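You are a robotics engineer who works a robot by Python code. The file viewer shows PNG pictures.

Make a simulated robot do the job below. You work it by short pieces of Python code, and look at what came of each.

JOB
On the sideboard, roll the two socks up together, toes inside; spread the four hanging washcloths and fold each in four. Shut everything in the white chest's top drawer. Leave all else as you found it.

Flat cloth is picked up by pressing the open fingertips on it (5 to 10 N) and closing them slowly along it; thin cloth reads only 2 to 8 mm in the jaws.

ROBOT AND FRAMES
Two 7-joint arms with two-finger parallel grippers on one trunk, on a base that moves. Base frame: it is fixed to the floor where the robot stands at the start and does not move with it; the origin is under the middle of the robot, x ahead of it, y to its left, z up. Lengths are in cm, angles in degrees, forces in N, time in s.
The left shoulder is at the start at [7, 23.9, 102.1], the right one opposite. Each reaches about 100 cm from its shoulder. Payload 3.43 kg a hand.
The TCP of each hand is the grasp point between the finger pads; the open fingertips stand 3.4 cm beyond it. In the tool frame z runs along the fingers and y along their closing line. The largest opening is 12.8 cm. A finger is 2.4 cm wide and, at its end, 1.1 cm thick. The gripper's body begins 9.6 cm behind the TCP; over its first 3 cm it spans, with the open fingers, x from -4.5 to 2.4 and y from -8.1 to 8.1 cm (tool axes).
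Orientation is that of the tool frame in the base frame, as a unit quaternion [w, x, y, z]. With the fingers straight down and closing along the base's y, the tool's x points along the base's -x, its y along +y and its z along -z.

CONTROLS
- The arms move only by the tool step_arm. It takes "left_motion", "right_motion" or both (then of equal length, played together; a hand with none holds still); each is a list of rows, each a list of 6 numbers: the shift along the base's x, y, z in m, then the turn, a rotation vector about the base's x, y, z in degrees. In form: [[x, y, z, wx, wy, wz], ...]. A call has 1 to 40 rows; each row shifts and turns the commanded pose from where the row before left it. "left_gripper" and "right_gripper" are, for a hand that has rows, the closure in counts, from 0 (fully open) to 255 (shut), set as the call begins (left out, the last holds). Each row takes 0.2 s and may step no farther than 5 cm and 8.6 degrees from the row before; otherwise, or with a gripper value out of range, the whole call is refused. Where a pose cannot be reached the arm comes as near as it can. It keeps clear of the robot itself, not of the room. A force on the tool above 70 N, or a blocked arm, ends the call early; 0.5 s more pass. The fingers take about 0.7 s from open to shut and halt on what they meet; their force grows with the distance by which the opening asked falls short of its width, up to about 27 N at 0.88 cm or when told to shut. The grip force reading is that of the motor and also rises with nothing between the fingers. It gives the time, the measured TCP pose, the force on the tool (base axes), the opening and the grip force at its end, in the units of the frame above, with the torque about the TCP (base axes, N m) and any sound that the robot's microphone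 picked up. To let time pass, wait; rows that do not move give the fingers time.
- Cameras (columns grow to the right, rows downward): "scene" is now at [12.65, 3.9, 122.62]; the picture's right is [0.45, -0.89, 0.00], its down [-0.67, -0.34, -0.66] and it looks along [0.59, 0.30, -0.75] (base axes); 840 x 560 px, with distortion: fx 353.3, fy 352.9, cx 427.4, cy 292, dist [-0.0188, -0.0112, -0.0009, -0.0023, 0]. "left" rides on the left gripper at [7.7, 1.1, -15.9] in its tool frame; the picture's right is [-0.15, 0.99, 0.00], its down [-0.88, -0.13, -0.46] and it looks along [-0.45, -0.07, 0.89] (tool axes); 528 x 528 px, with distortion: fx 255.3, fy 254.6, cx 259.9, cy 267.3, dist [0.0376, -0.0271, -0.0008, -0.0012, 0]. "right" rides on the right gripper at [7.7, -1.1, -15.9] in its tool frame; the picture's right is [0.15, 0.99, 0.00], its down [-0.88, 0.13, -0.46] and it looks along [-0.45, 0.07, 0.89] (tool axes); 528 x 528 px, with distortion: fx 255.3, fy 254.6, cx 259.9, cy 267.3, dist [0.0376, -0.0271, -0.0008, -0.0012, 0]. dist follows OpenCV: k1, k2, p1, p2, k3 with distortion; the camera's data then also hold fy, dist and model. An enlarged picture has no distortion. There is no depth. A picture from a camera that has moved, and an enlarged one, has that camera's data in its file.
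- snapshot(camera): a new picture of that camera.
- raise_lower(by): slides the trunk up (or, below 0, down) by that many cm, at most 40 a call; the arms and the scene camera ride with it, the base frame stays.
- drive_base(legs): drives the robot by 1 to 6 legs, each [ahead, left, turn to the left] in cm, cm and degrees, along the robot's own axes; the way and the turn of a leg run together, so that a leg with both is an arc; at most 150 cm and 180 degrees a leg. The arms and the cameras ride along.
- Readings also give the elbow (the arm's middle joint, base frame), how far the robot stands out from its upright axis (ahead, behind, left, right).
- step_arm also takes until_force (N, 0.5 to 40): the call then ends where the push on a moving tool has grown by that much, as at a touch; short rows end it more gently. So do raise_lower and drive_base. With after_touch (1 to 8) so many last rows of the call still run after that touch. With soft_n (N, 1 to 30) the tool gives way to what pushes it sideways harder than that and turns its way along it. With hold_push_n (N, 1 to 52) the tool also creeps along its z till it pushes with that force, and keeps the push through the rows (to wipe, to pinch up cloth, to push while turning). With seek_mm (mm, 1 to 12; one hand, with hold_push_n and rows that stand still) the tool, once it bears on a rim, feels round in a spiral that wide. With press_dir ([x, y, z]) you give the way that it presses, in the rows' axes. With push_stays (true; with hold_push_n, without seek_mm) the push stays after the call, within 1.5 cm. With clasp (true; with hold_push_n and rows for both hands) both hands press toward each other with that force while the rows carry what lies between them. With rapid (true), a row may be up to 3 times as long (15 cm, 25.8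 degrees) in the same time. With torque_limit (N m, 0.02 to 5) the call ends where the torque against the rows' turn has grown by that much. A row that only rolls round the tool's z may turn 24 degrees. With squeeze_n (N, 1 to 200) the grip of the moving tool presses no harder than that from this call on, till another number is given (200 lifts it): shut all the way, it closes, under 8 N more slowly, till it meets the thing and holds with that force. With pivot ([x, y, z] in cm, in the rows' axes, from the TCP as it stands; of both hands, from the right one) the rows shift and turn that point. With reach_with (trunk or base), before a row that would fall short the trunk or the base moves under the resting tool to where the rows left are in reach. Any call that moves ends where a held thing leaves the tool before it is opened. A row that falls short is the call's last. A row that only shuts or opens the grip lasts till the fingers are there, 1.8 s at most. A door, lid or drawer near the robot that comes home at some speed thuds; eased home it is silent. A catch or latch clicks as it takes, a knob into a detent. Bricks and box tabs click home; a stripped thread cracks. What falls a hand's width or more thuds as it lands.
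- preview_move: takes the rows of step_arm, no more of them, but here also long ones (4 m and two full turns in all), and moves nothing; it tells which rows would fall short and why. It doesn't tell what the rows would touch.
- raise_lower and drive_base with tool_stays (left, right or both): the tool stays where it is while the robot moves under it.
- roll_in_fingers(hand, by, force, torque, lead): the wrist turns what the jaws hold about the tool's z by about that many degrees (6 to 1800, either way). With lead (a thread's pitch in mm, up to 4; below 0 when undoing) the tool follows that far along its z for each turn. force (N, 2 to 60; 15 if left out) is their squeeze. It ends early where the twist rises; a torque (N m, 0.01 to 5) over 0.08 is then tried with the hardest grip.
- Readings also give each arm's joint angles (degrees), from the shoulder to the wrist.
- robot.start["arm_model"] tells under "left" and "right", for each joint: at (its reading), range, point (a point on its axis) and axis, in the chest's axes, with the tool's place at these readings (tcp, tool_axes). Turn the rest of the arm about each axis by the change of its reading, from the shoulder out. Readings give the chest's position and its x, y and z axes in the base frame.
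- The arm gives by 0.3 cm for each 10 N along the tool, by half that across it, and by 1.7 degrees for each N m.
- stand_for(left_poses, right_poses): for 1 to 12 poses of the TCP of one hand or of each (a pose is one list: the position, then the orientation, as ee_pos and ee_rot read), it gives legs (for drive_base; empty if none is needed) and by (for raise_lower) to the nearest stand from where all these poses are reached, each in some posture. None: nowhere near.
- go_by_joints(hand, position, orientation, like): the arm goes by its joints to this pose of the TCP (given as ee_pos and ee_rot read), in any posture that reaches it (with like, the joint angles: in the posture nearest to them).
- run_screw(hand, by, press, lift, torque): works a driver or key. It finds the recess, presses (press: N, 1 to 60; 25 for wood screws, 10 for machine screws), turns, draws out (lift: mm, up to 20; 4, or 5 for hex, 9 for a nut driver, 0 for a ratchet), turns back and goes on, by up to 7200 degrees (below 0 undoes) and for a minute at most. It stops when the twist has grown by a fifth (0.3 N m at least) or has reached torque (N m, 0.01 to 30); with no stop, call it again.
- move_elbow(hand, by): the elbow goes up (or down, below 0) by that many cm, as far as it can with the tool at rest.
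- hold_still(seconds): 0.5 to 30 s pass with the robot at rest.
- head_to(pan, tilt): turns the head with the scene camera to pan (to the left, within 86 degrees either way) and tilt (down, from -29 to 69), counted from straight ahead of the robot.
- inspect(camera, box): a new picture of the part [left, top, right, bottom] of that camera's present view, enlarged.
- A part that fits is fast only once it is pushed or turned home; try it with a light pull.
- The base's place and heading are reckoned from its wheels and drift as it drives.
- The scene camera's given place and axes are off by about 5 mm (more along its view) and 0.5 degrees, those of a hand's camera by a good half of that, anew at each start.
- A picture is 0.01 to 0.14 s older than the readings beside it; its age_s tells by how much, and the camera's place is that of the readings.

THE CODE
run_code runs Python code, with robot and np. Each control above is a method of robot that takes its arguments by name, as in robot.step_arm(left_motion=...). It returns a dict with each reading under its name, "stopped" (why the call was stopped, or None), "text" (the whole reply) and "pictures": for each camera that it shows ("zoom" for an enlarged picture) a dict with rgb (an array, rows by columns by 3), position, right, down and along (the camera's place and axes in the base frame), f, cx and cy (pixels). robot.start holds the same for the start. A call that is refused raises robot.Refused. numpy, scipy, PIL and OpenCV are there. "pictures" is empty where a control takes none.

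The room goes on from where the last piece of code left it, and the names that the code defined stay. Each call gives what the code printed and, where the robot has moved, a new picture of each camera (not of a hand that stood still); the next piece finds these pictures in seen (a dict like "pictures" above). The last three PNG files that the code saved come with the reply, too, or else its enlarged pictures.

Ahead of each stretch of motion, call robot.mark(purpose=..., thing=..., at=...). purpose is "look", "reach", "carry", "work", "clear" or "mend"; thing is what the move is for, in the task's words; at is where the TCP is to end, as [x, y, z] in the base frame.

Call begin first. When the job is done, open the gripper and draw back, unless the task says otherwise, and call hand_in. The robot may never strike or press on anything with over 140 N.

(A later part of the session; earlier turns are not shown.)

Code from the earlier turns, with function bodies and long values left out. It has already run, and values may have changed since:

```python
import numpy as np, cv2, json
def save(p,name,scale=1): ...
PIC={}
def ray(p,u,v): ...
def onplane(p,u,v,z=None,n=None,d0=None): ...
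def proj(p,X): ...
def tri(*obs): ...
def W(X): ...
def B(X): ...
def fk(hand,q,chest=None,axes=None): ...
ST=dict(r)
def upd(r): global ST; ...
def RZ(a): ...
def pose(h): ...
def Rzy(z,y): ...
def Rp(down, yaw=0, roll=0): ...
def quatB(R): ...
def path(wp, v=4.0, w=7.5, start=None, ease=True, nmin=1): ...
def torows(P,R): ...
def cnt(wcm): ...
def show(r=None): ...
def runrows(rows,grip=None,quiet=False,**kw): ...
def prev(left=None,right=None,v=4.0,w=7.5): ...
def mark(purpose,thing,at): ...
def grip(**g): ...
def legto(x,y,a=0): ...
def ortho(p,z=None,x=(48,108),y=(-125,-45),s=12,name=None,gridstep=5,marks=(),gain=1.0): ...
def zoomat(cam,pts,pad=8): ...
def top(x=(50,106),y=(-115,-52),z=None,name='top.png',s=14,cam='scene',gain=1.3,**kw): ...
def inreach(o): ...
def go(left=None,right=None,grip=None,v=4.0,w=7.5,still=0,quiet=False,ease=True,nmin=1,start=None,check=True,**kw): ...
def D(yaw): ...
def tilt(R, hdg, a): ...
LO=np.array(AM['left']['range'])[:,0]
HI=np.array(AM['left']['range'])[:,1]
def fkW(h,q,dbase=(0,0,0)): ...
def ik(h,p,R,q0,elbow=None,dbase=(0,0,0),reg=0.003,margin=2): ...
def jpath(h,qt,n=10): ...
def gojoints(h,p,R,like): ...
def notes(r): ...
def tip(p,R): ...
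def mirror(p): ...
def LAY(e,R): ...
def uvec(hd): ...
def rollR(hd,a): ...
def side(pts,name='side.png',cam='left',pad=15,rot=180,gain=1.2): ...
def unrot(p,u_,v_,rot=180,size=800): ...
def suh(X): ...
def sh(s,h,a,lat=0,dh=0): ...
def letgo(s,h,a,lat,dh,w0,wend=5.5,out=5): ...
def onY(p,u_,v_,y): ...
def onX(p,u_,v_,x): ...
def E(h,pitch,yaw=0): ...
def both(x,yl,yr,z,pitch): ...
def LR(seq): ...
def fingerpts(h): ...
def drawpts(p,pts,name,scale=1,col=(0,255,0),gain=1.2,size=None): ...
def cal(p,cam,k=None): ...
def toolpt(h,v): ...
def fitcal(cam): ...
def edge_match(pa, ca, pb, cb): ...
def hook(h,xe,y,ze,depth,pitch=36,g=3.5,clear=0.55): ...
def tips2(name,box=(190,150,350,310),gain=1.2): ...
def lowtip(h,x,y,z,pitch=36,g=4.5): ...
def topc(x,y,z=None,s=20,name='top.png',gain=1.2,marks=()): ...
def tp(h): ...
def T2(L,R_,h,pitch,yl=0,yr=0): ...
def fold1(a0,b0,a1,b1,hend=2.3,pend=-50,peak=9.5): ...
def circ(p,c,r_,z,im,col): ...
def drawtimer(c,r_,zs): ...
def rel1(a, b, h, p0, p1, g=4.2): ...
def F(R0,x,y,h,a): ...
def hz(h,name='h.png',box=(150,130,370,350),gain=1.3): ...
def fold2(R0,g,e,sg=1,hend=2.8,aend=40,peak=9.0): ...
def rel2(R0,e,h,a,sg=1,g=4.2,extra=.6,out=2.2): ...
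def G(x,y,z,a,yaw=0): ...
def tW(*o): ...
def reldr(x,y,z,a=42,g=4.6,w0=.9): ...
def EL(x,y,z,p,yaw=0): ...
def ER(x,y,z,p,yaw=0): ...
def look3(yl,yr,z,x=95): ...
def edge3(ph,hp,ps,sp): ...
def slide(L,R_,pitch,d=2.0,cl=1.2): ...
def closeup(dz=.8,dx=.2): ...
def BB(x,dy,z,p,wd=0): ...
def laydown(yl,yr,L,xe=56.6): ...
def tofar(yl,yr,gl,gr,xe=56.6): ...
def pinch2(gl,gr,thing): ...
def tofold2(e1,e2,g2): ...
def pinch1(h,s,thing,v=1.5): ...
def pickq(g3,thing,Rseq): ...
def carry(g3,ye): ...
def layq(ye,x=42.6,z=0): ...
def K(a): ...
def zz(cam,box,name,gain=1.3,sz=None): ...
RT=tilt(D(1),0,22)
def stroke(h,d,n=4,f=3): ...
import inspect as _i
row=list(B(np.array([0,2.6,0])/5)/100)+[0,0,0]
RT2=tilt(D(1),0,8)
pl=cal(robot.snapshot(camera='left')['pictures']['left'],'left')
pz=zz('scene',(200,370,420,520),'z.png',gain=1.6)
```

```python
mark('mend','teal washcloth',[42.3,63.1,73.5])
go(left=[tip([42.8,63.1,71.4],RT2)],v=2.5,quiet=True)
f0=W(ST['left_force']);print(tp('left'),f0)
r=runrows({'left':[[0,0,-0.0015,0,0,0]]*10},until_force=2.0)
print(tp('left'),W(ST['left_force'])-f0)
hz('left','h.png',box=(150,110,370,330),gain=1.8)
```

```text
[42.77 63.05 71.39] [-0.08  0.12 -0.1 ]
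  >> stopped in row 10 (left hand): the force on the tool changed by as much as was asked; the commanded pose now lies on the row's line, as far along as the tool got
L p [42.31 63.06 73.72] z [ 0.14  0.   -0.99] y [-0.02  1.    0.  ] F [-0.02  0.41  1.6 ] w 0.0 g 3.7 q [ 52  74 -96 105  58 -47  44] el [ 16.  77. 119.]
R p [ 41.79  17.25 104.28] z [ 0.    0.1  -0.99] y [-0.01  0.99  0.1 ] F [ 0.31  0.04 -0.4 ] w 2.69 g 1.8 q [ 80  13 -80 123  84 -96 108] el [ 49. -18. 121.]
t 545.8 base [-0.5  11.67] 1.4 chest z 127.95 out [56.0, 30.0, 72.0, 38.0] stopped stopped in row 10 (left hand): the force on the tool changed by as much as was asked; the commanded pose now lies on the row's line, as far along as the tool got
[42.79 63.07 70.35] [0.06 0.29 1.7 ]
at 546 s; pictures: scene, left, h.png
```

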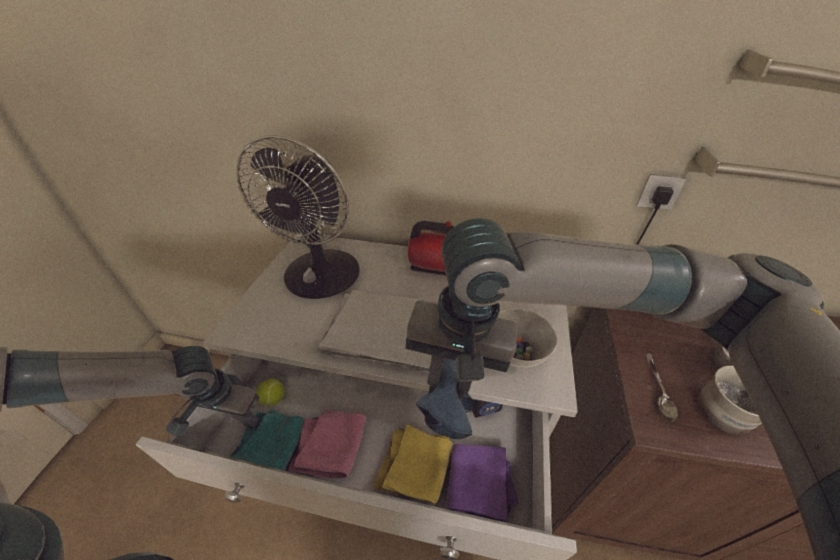

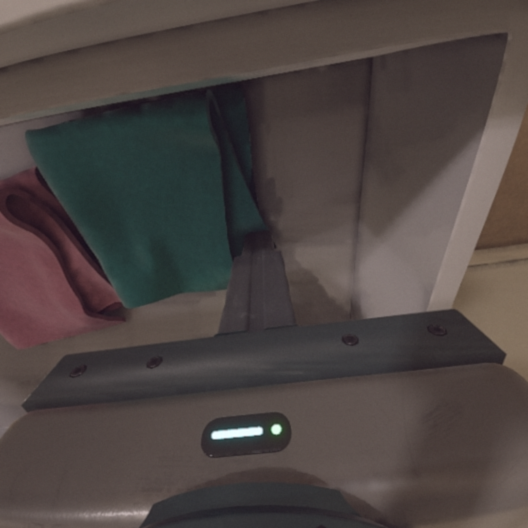

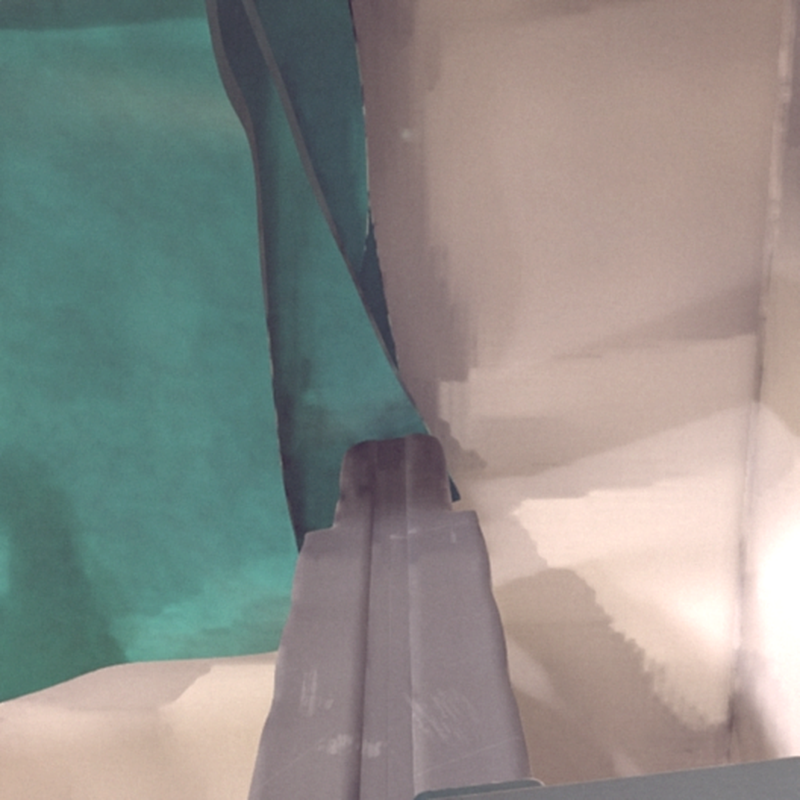

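```python
p0=tp('left')
mark('mend','teal washcloth',[44.3,62.6,73.8])
row=list(B(np.array([1.9,-0.45,0.04])/4)/100)+[0,0,0]
r=runrows({'left':[row]*4})
print(tp('left'))
hz('left','h.png',box=(120,60,400,340),gain=1.8)
```

```text
L p [44.15 62.66 73.75] z [ 0.14  0.   -0.99] y [-0.02  1.    0.  ] F [-0.8   0.06  1.1 ] w 0.0 g 3.1 q [ 53  72 -95 103  60 -48  43] el [ 18.  76. 118.]
R p [ 41.78  17.24 104.29] z [ 0.    0.1  -0.99] y [-0.01  0.99  0.1 ] F [ 0.02  0.1  -0.3 ] w 2.69 g 1.7 q [ 80  13 -80 123  84 -96 108] el [ 49. -18. 121.]
t 547.0 base [-0.5  11.66] 1.4 chest z 127.96 out [56.0, 30.0, 71.0, 38.0] stopped None
[44.62 62.67 70.38]
at 547 s; pictures: scene, left, h.png
```

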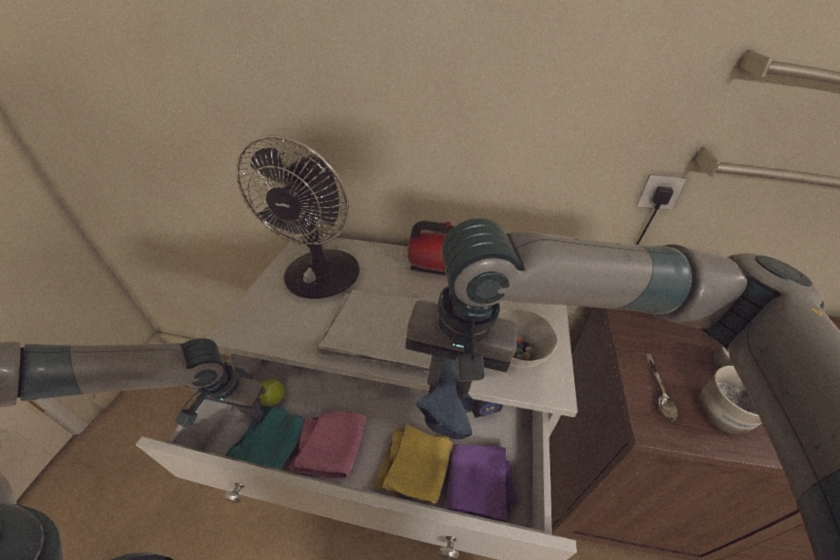

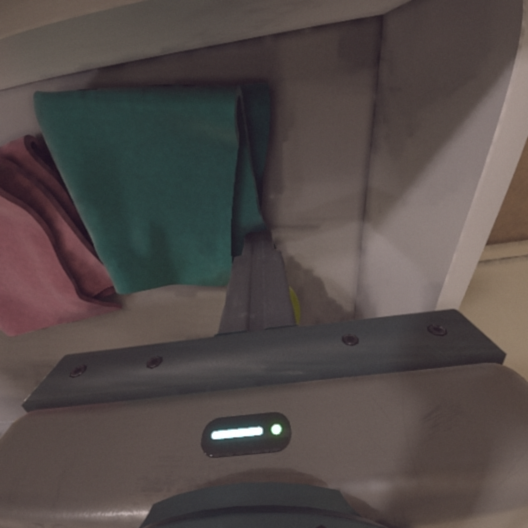

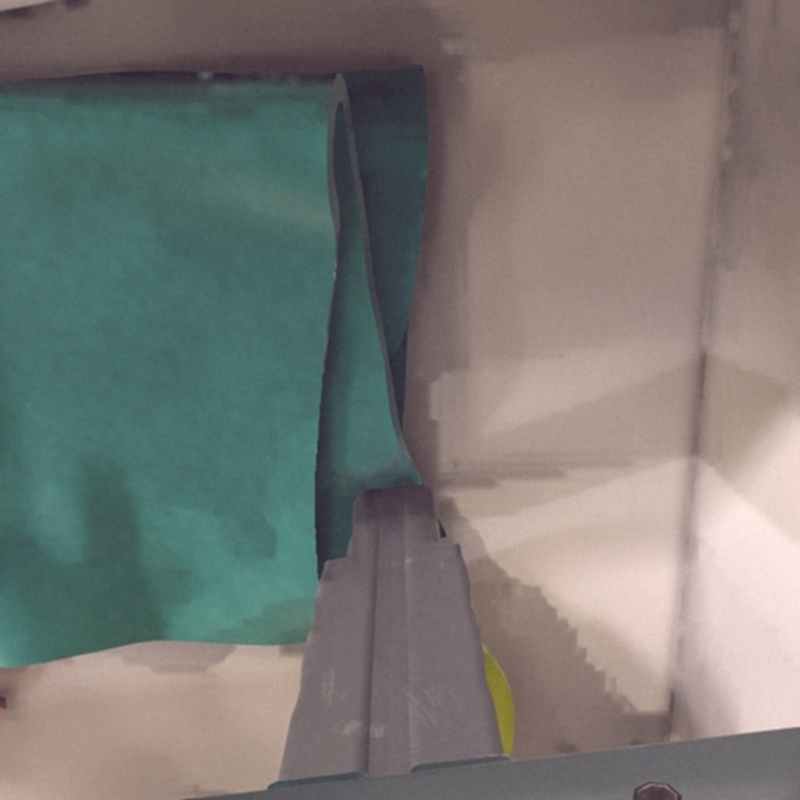

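```python
ps=cal(robot.snapshot(camera='scene')['pictures']['scene'],'scene')
pz=zz('scene',(200,340,580,560),'z.png',gain=1.6)
ortho(pz,z=70.5,x=(28,62),y=(-5,72),s=13,name='o.png',gridstep=5,gain=1.7)
hz('right','h.png',box=(130,100,400,370),gain=1.5)
```

```text
at 547 s; pictures: z.png, o.png, h.png
```

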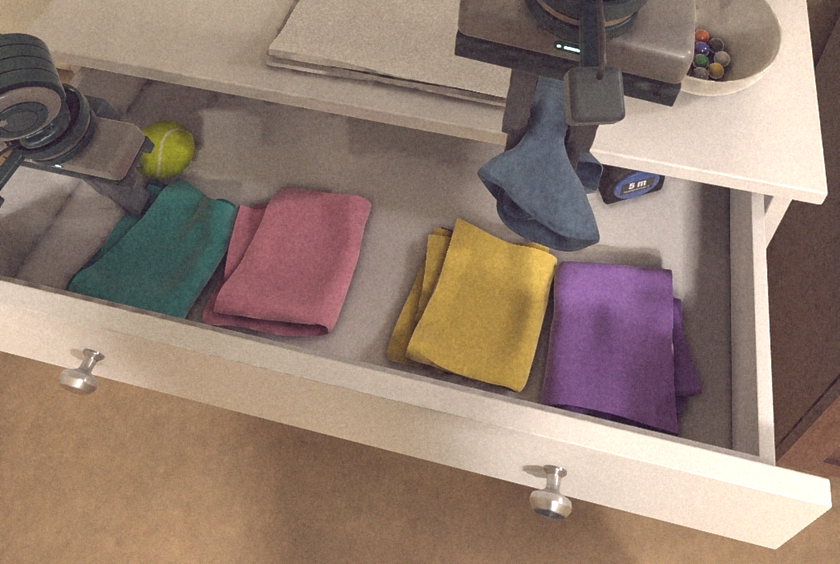

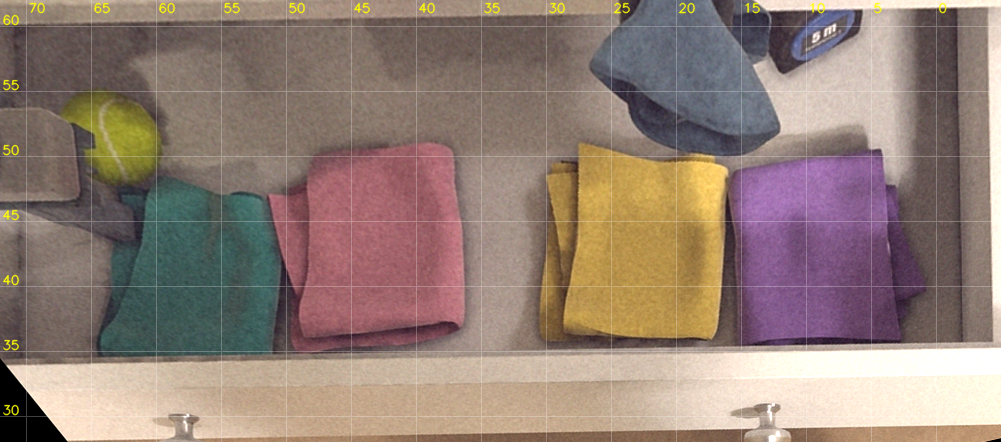

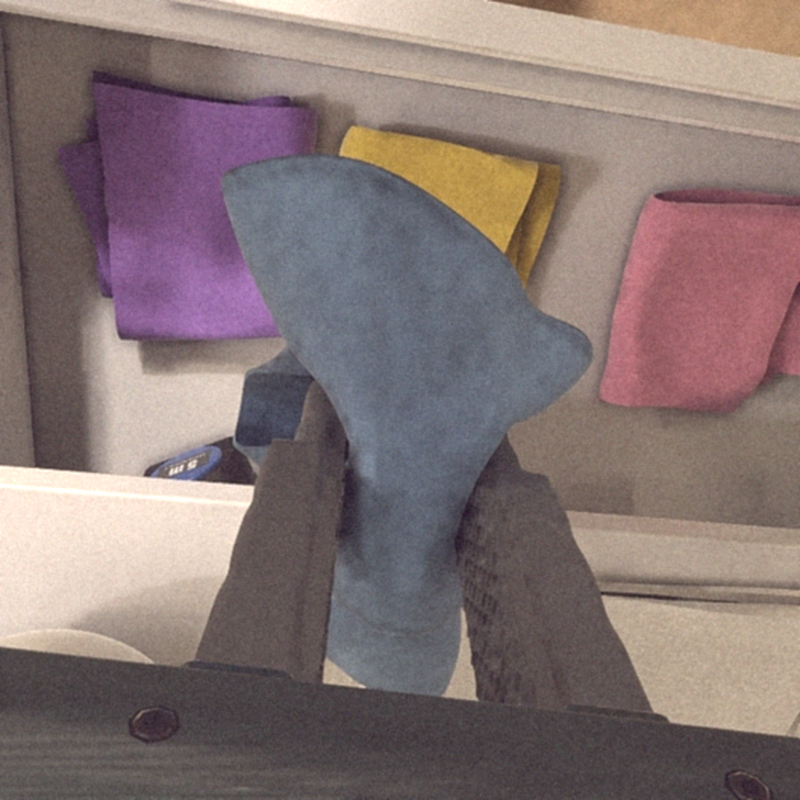

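```python
ps=zz('scene',(400,360,500,450),'z.png',gain=1.9)
pr=PIC['zright']; print(pr['rgb'].shape)
for a in (15,25,30):
    prev(right=[G(42.0,27,88,12),G(42.5,32.5,78,a),G(42.5,33,71.5,a)])
```

```text
(528, 528, 3)
10 rows: every row is in reach
10 rows: every row is in reach
10 rows: every row is in reach
at 547 s; pictures: scene, z.png
```

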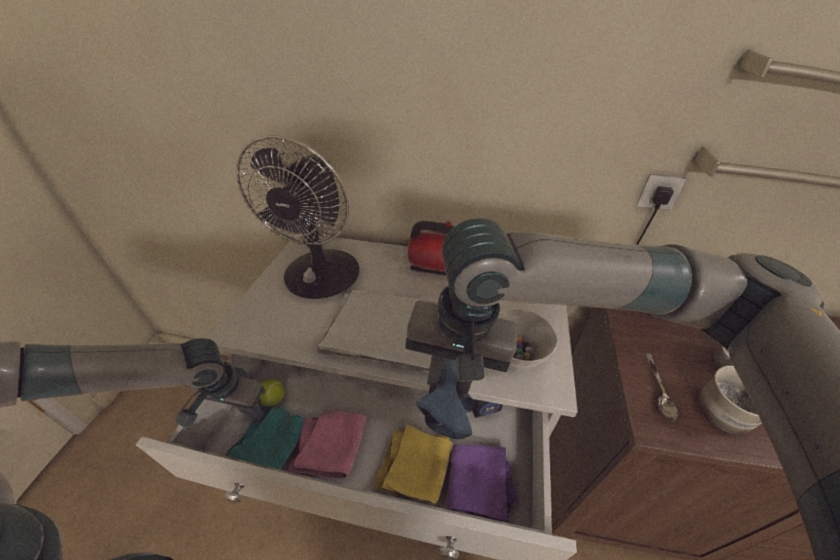

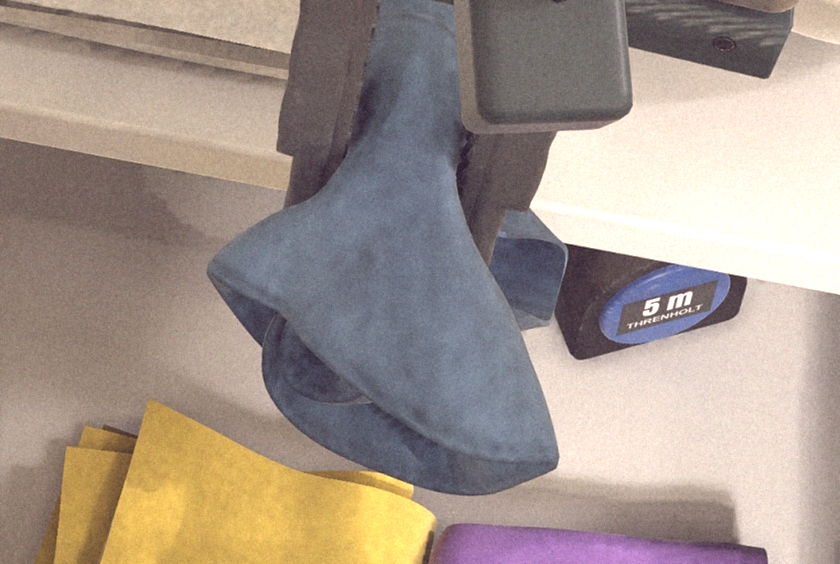

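```python
s=528/800
for nm,a,b in [('+y bump',(209,270),(592,355)),('-y tip',(557,460),(222,180)),('cuff top',(565,248),(246,374)),('cuff low',(550,320),(262,366))]:
    print(nm,tW((ps,*a),(pr,b[0]*s,b[1]*s)))
print(tp('right'))
for x in (35,36,37,38):
    print(x,onX(ps,450,494,x),onX(ps,300,425,x),onX(ps,262,365,x))
```

```text
+y bump (array([ 38.6,  21.2, 103.3]), [0.0, 0.0])
-y tip (array([ 36.2,  12.6, 102.8]), [0.04, 0.04])
cuff top (array([ 38.7,  13.4, 107. ]), [0.16, 0.16])
cuff low (array([ 40.9,  13.5, 100.1]), [0.23, 0.23])
[ 41.79  17.59 100.91]
35 [ 35.    14.86 102.46] [ 35.    18.25 104.1 ] [ 35.    19.09 106.38]
36 [ 36.    14.91 100.32] [ 36.    18.46 102.04] [ 36.    19.33 104.42]
37 [37.   14.97 98.18] [37.   18.66 99.98] [ 37.    19.58 102.46]
38 [38.   15.02 96.05] [38.   18.87 97.91] [ 38.    19.82 100.5 ]
at 547 s; pictures: none, as the robot has not moved
```

```python
print([k for k in ST if 'joint' in k or 'q' == k[-1]])
q0=ST['left_joints'] if 'left_joints' in ST else None
for dn in (40,45,55):
  for y in (46,50,63):
    q=q0;out=[]
    for (x,z,R) in [(42,86,RT2),(30,89,Rp(70,1)),(24,82,Rp(dn+5,1)),(26,76.5,Rp(dn,1)),(40,76.5,Rp(dn,1)),(55,76.5,Rp(dn,1))]:
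        yy=y if x<41 or z<80 else 61
        p,R=tip([x,yy,z],R);q,e,el=ik('left',p,R,q);out.append((e,q.astype(int).tolist(),el.astype(int).tolist()))
    print(dn,y,[o[0] for o in out],out[3][1:],out[5][1:])
```

```text
['left_joint angles', 'right_joint angles', "left joints allow a turn about the tool's z of", "right joints allow a turn about the tool's z of"]
Traceback (most recent call last):
  File "code195", line 9, in <module>
    p,R=tip([x,yy,z],R);q,e,el=ik('left',p,R,q);out.append((e,q.astype(int).tolist(),el.astype(int).tolist()))
                               ~~^^^^^^^^^^^^^^
  File "code17", line 14, in ik
    s=least_squares(f,q0,bounds=(LO+margin,HI-margin));e=f(s.x)
ValueError: Initial guess is outside of provided bounds
at 547 s; pictures: none, as the robot has not moved
```

```python
q0=ST['left_joint angles']
for dn in (40,45,55):
  for y in (46,50,63):
    q=q0;out=[]
    for (x,z,R) in [(42,86,RT2),(30,89,Rp(70,1)),(24,82,Rp(dn+5,1)),(26,76.5,Rp(dn,1)),(40,76.5,Rp(dn,1)),(55,76.5,Rp(dn,1))]:
        yy=y if x<41 or z<80 else 61
        p,R=tip([x,yy,z],R);q,e,el=ik('left',p,R,q);out.append((e,q.astype(int).tolist(),el.astype(int).tolist()))
    print(dn,y,[o[0] for o in out],out[3][1:],out[5][1:])
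print(LO,HI)
```

```text
40 46 [0.0, 8.56, 3.04, 0.0, 0.0, 0.0] ([-4, 70, -85, 136, -53, -73, 107], [4, 75, 110]) ([28, 59, -75, 118, -10, -56, 88], [17, 72, 107])
40 50 [0.0, 6.68, 1.7, 0.0, 0.0, 0.0] ([7, 75, -99, 134, -55, -72, 116], [6, 77, 114]) ([39, 64, -88, 116, -12, -52, 97], [18, 74, 112])
40 63 [0.0, 0.0, 0.01, 0.0, 0.0, 0.0] ([53, 87, -145, 122, -65, -59, 139], [6, 79, 124]) ([76, 70, -135, 106, -29, -37, 128], [21, 76, 122])
45 46 [0.0, 8.56, 4.4, 0.0, 0.0, 0.0] ([-7, 71, -79, 139, -44, -71, 102], [4, 75, 111]) ([28, 59, -70, 119, 0, -57, 80], [18, 72, 107])
45 50 [0.0, 6.68, 2.94, 0.0, 0.0, 0.0] ([8, 77, -96, 136, -47, -69, 112], [6, 77, 115]) ([40, 65, -86, 117, -2, -51, 89], [19, 74, 112])
45 63 [0.0, 0.0, 0.02, 0.0, 0.0, 0.0] ([58, 91, -145, 124, -58, -51, 133], [4, 79, 125]) ([80, 70, -137, 106, -18, -33, 120], [21, 76, 123])
55 46 [0.0, 8.56, 6.54, 0.89, 0.0, 0.0] ([-13, 72, -63, 142, -26, -66, 91], [3, 76, 112]) ([24, 56, -57, 118, 18, -63, 63], [18, 71, 105])
55 50 [0.0, 6.68, 4.78, 0.0, 0.0, 0.0] ([11, 79, -92, 141, -28, -64, 103], [7, 78, 117]) ([43, 64, -83, 116, 18, -53, 75], [20, 74, 113])
55 63 [0.0, 0.0, 0.0, 0.01, 0.0, 0.0] ([70, 97, -145, 128, -33, -36, 111], [0, 79, 127]) ([88, 68, -141, 105, 8, -28, 99], [23, 75, 125])
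[ -66.  -23. -147.    2. -164. -115. -172.] [170. 147. 147. 144. 164. 115. 172.]
at 547 s; pictures: none, as the robot has not moved
```

```python
Lw=[tip([44.3,62.7,74.5],RT2),tip([40.5,63.5,87],Rp(80,1)),tip([30,64.5,88.5],Rp(68,1)),tip([23.3,62,82.5],Rp(52,1)),tip([24.0,49.5,77],Rp(45,1))]
pR,RR=pose('right')
Rw=[G(41.8,18.2,100.5,6),G(42.0,26,93,10),G(42.3,32,85,14),G(42.5,33.8,78.5,17),G(42.5,34,75,18)]
r=prev(left=Lw,right=Rw,v=3.5,w=6)
```

```text
17 rows: every row is in reach
at 547 s; pictures: scene
```

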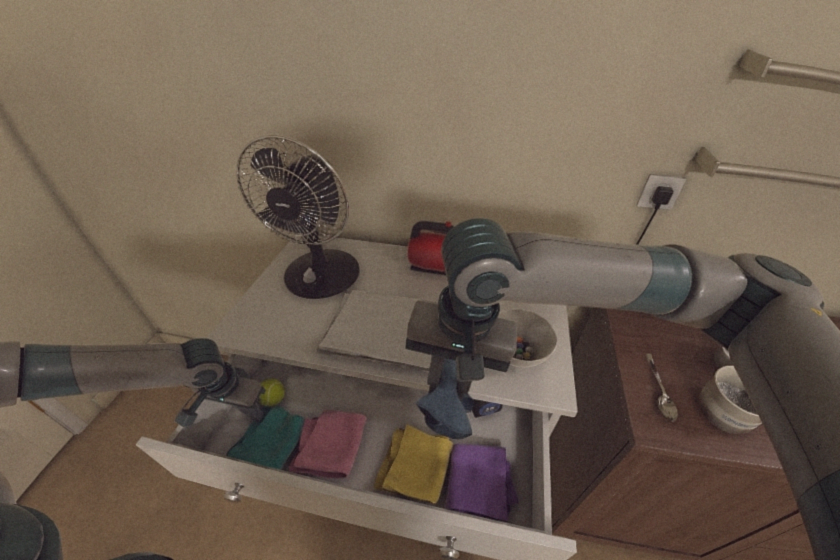

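```python
mark('carry','socks',Rw[-1][0])
go(left=Lw,right=Rw,v=3.5,w=6)
pz=zz('scene',(200,340,580,560),'z.png',gain=1.6)
ortho(pz,z=70.5,x=(28,62),y=(-5,72),s=13,name='o.png',gridstep=5,gain=1.7)
hz('right','h.png',box=(130,100,400,370),gain=1.5)
```

```text
L p [21.59 49.41 79.37] z [ 0.71  0.01 -0.71] y [-0.02  1.   -0.01] F [ 1.18 -0.74  0.2 ] w 0.0 g 3.2 q [  36   73 -134  138  -51  -80  120] el [ 12.  76. 115.]
R p [42.48 32.92 78.17] z [ 0.    0.31 -0.95] y [0.   0.95 0.31] F [ 0.33  0.14 -0.3 ] w 2.69 g 1.4 q [ 57   1 -95  92  55 -69  97] el [ 43.  -8. 105.]
t 551.2 base [-0.5  11.66] 1.4 chest z 127.98 out [52.0, 30.0, 72.0, 30.0] stopped None
at 551 s; pictures: scene, right, left, z.png, o.png, h.png
```

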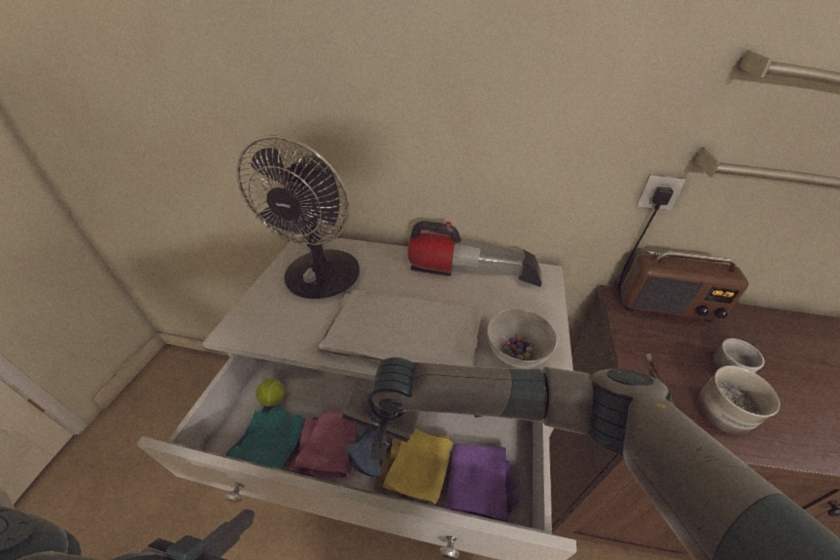

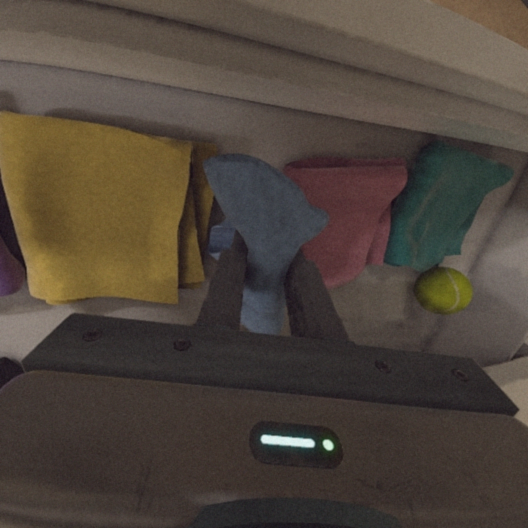

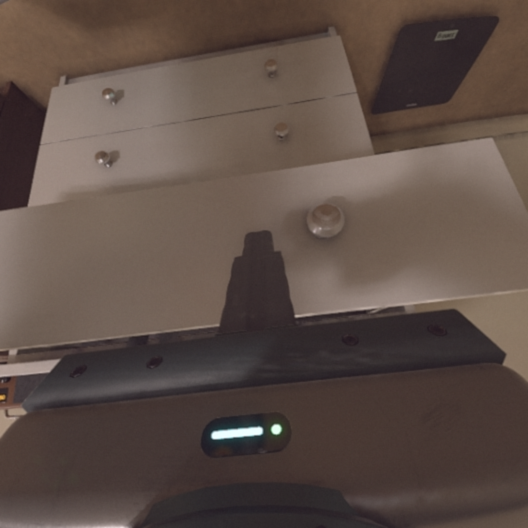

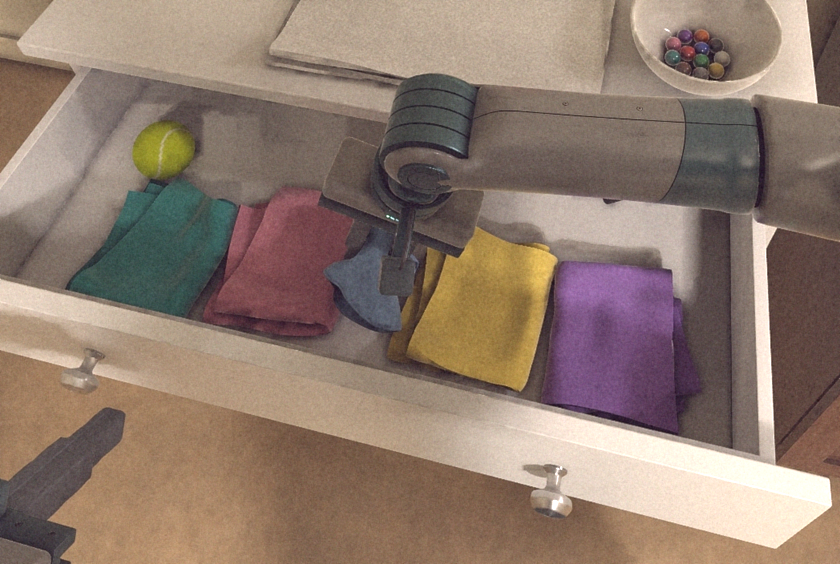

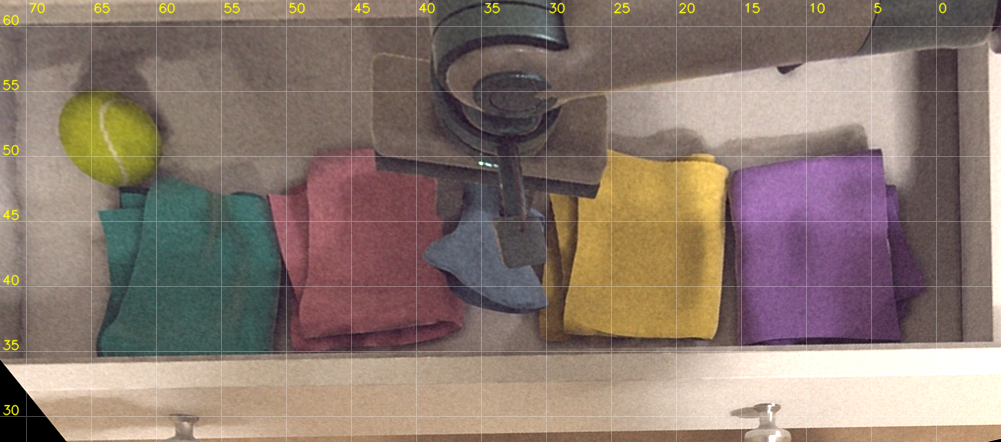

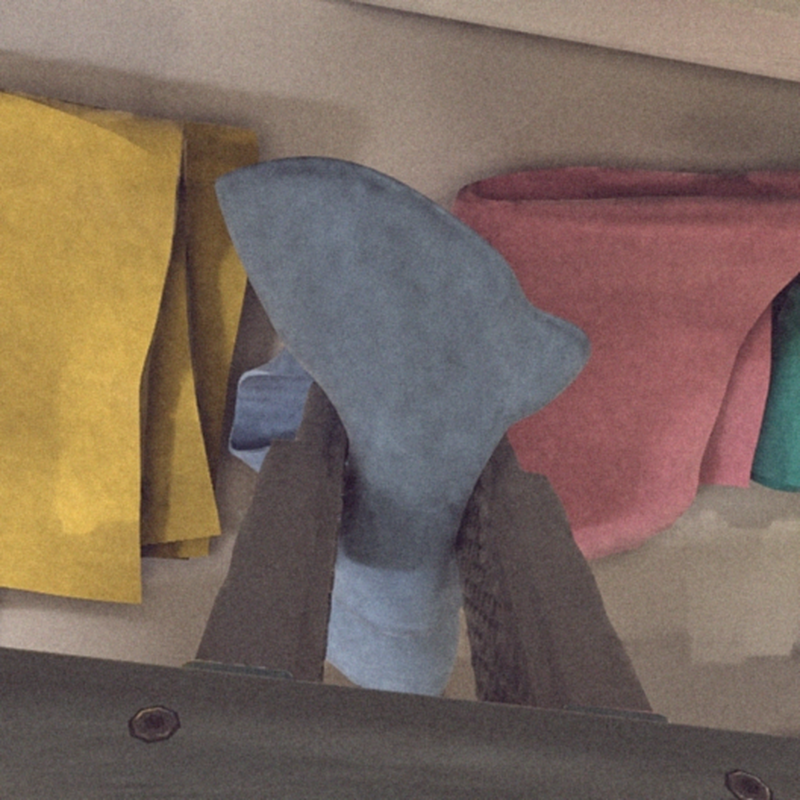

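```python
mark('carry','socks',G(42.5,34.0,71.6,20)[0])
go(right=[G(42.5,34.0,71.5,20)],v=1.0,until_force=3)
print(tp('right'))
zz('scene',(310,390,450,500),'z.png',gain=1.8)
hz('right','h.png',box=(130,100,400,370),gain=1.6)
```

```text
L p [21.61 49.41 79.39] z [ 0.71  0.01 -0.71] y [-0.02  1.   -0.01] F [ 0.55 -0.82  0.2 ] w 0.0 g 3.5 q [  36   73 -134  138  -51  -80  120] el [ 12.  76. 115.]
R p [42.51 32.79 74.74] z [ 0.    0.34 -0.94] y [-0.    0.94  0.34] F [ 0.06  0.29 -0.6 ] w 2.69 g 1.4 q [ 54   1 -96  90  52 -64  94] el [ 42.  -9. 102.]
t 553.1 base [-0.5  11.67] 1.4 chest z 127.98 out [51.0, 30.0, 72.0, 30.0] stopped None
[42.51 33.95 71.55]
at 553 s; pictures: scene, right, z.png, h.png
```

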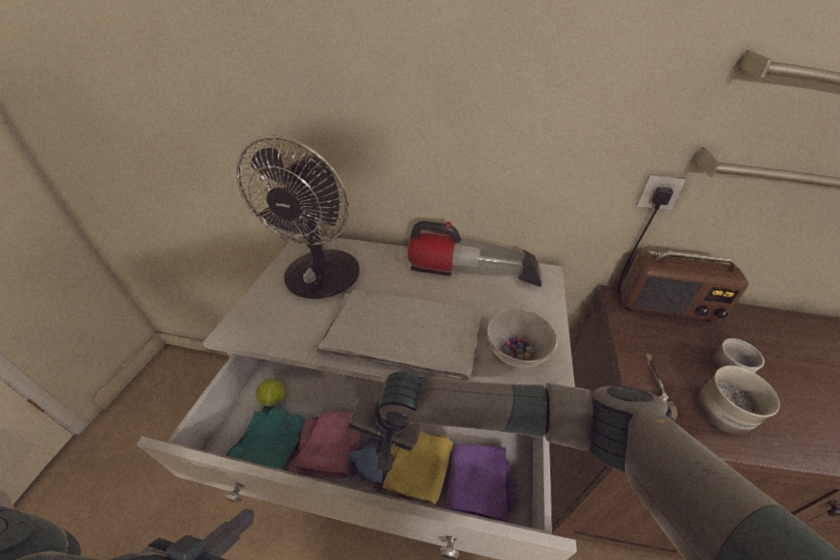

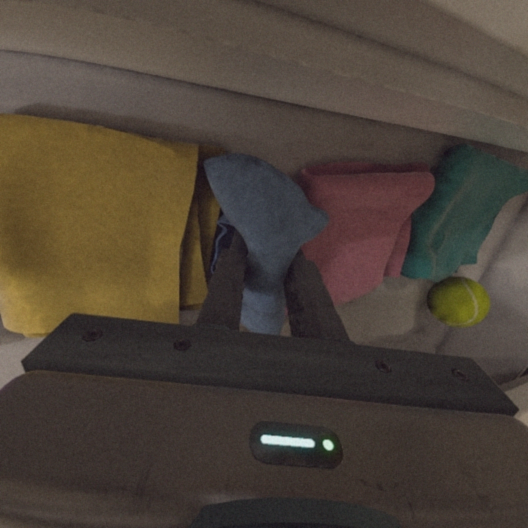

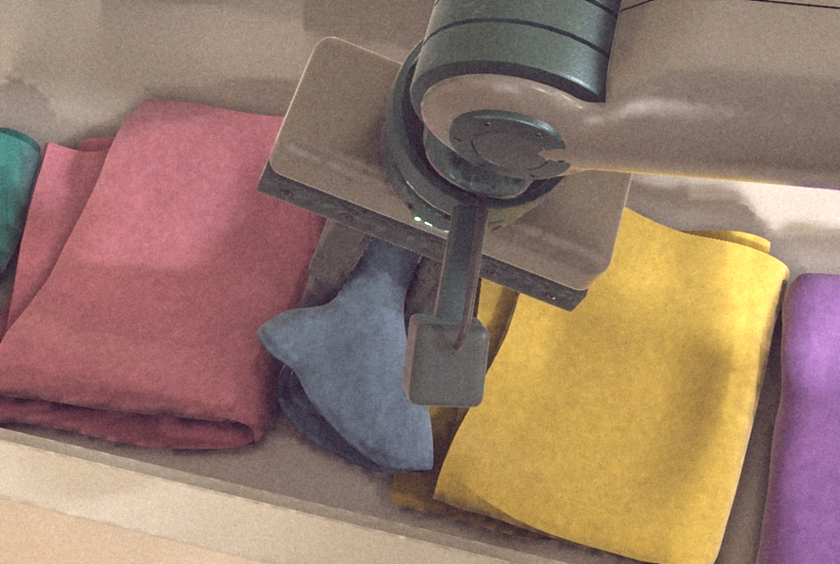

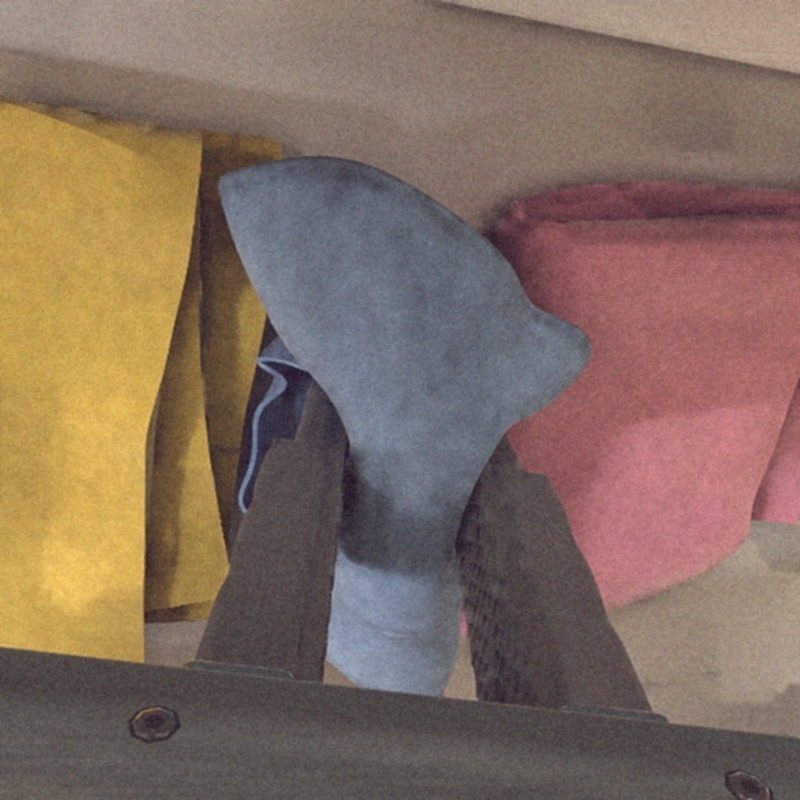

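```python
mark('clear','socks',G(42.5,34.3,72.0,20)[0])
go(right=[G(42.5,34.3,72.0,20)],grip={'right':6.0},nmin=3,still=1)
print(tp('right'))
zz('scene',(310,390,450,500),'z.png',gain=1.8)
hz('right','h.png',box=(130,100,400,370),gain=1.6)
```

```text
L p [21.61 49.42 79.39] z [ 0.71  0.01 -0.71] y [-0.02  1.   -0.01] F [ 0.39 -0.59  0.3 ] w 0.0 g 3.5 q [  36   73 -134  138  -51  -80  120] el [ 12.  76. 115.]
R p [42.45 33.19 75.18] z [-0.    0.34 -0.94] y [-0.    0.94  0.34] F [-0.16 -0.27 -0.5 ] w 5.98 g 0.0 q [ 54   1 -96  90  53 -64  94] el [ 42.  -8. 103.]
t 554.2 base [-0.5  11.67] 1.4 chest z 127.98 out [51.0, 30.0, 72.0, 30.0] stopped None
[42.45 34.34 71.98]
at 554 s; pictures: scene, right, z.png, h.png
```

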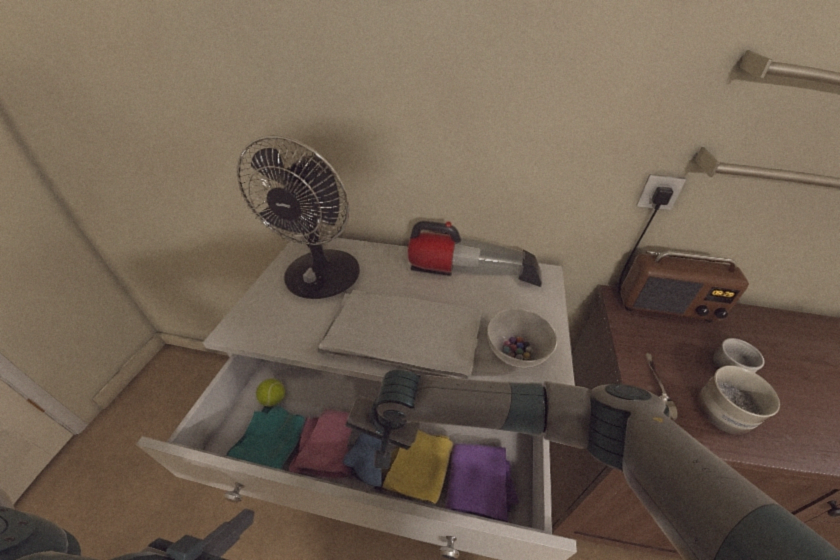

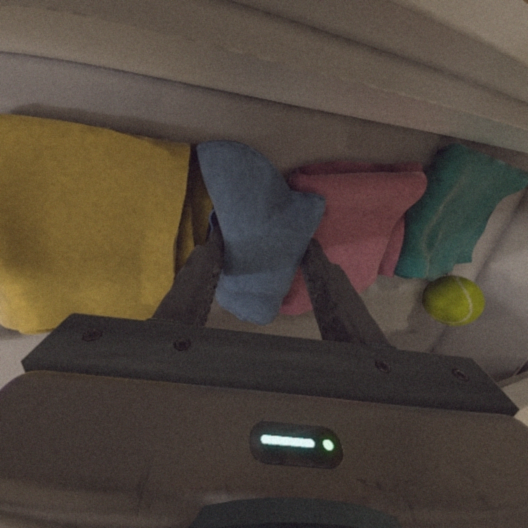

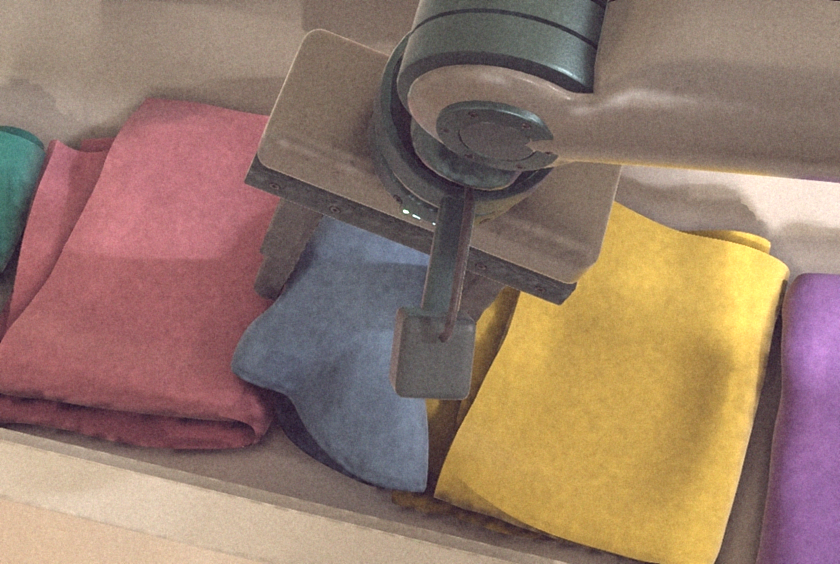

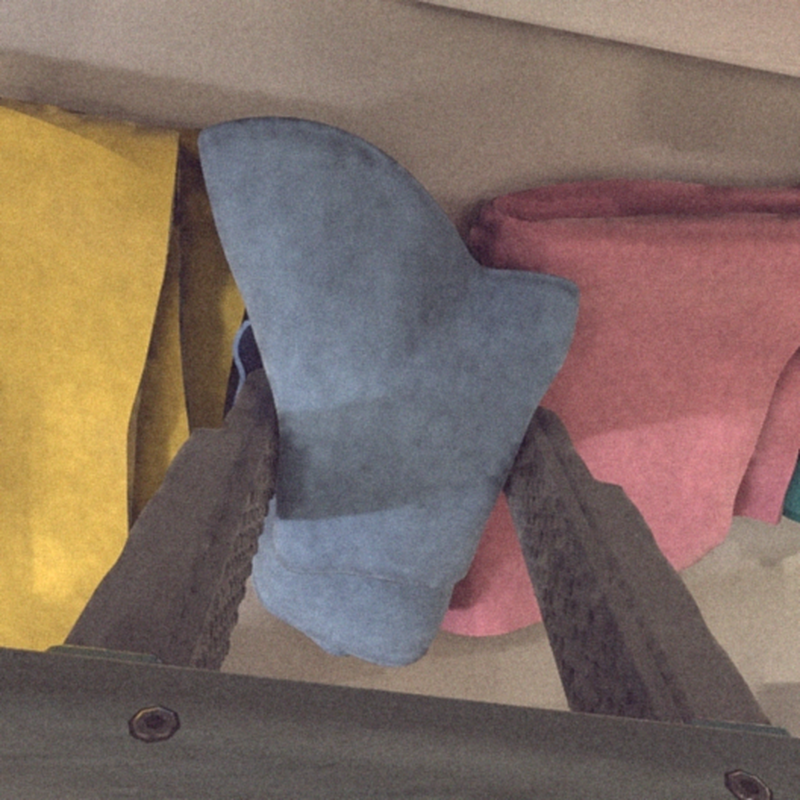

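```python
Rw=[G(42.5,34.2,73.2,20),G(42.5,32.6,78,19),G(41,24,91,10),G(38,6,100,0)]
mark('clear','socks',Rw[-1][0])
go(right=Rw,grip={'right':7.8},v=[0.8,2,4,4.5])
pz=zz('scene',(200,340,580,560),'z.png',gain=1.6)
ortho(pz,z=70.5,x=(28,62),y=(-5,72),s=13,name='o.png',gridstep=5,gain=1.7)
pz2=zz('scene',(325,405,425,495),'z2.png',gain=1.9)
```

```text
L p [21.61 49.43 79.37] z [ 0.71  0.01 -0.71] y [-0.02  1.   -0.01] F [ 0.67 -0.74  0.3 ] w 0.0 g 3.2 q [  36   73 -134  138  -51  -80  120] el [ 12.  76. 115.]
R p [ 38.08   6.05 103.4 ] z [ 0.01  0.   -1.  ] y [0. 1. 0.] F [-0.18  0.14  0.1 ] w 7.8 g 0.0 q [ 81  25 -82 137  87 -99 112] el [ 47. -26. 122.]
t 557.5 base [-0.5  11.66] 1.4 chest z 127.99 out [54.0, 30.0, 72.0, 46.0] stopped None
at 557 s; pictures: scene, right, z.png, o.png, z2.png
```

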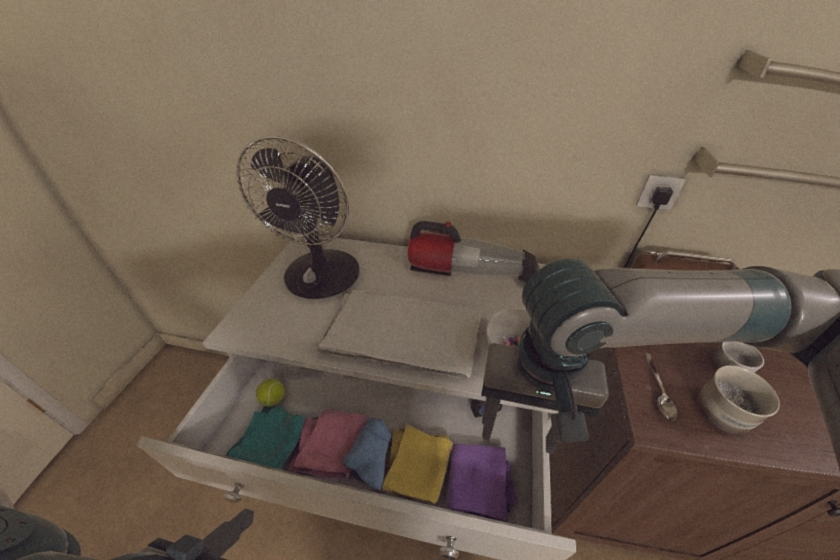

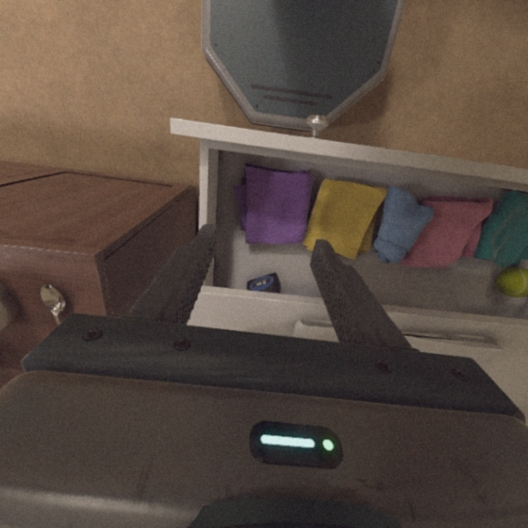

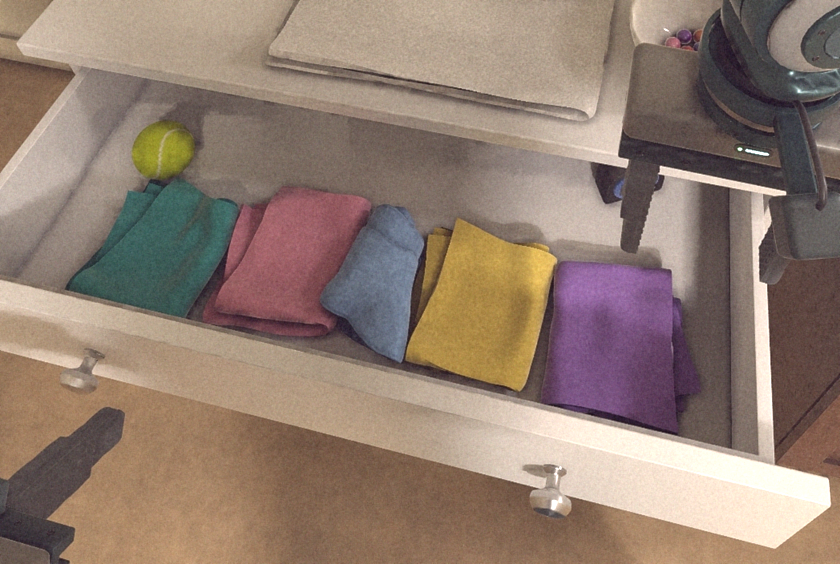

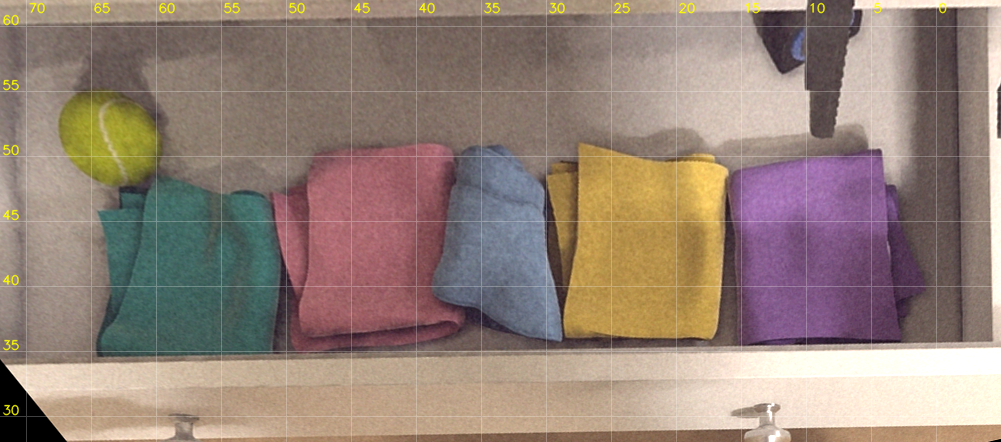

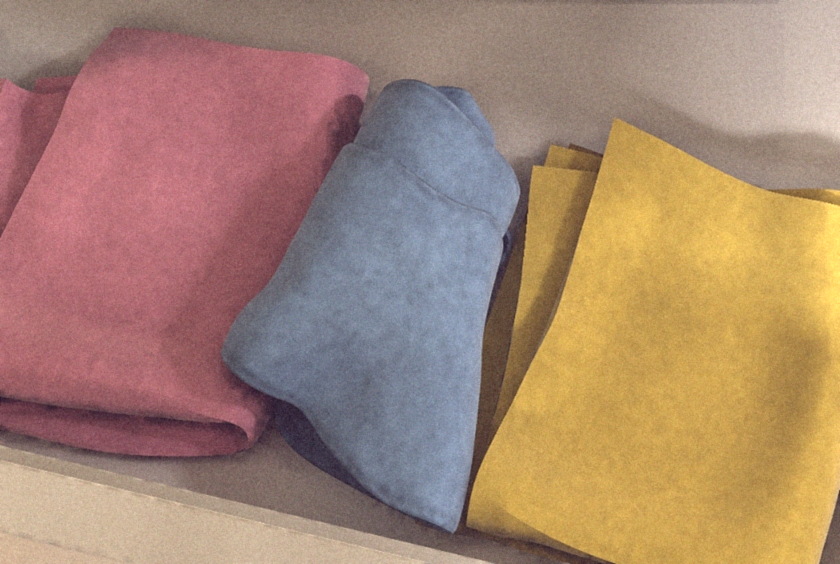

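```python
pr=zz('right',(225,150,325,250),'r1.png',gain=1.9)
ps=zz('scene',(435,435,530,525),'s1.png',gain=1.9)
pr2=zz('right',(300,160,440,300),'r2.png',gain=1.9)
print(pr['rgb'].shape,ps['rgb'].shape)
```

```text
(528, 528, 3) (564, 840, 3)
at 557 s; pictures: r1.png, s1.png, r2.png
```

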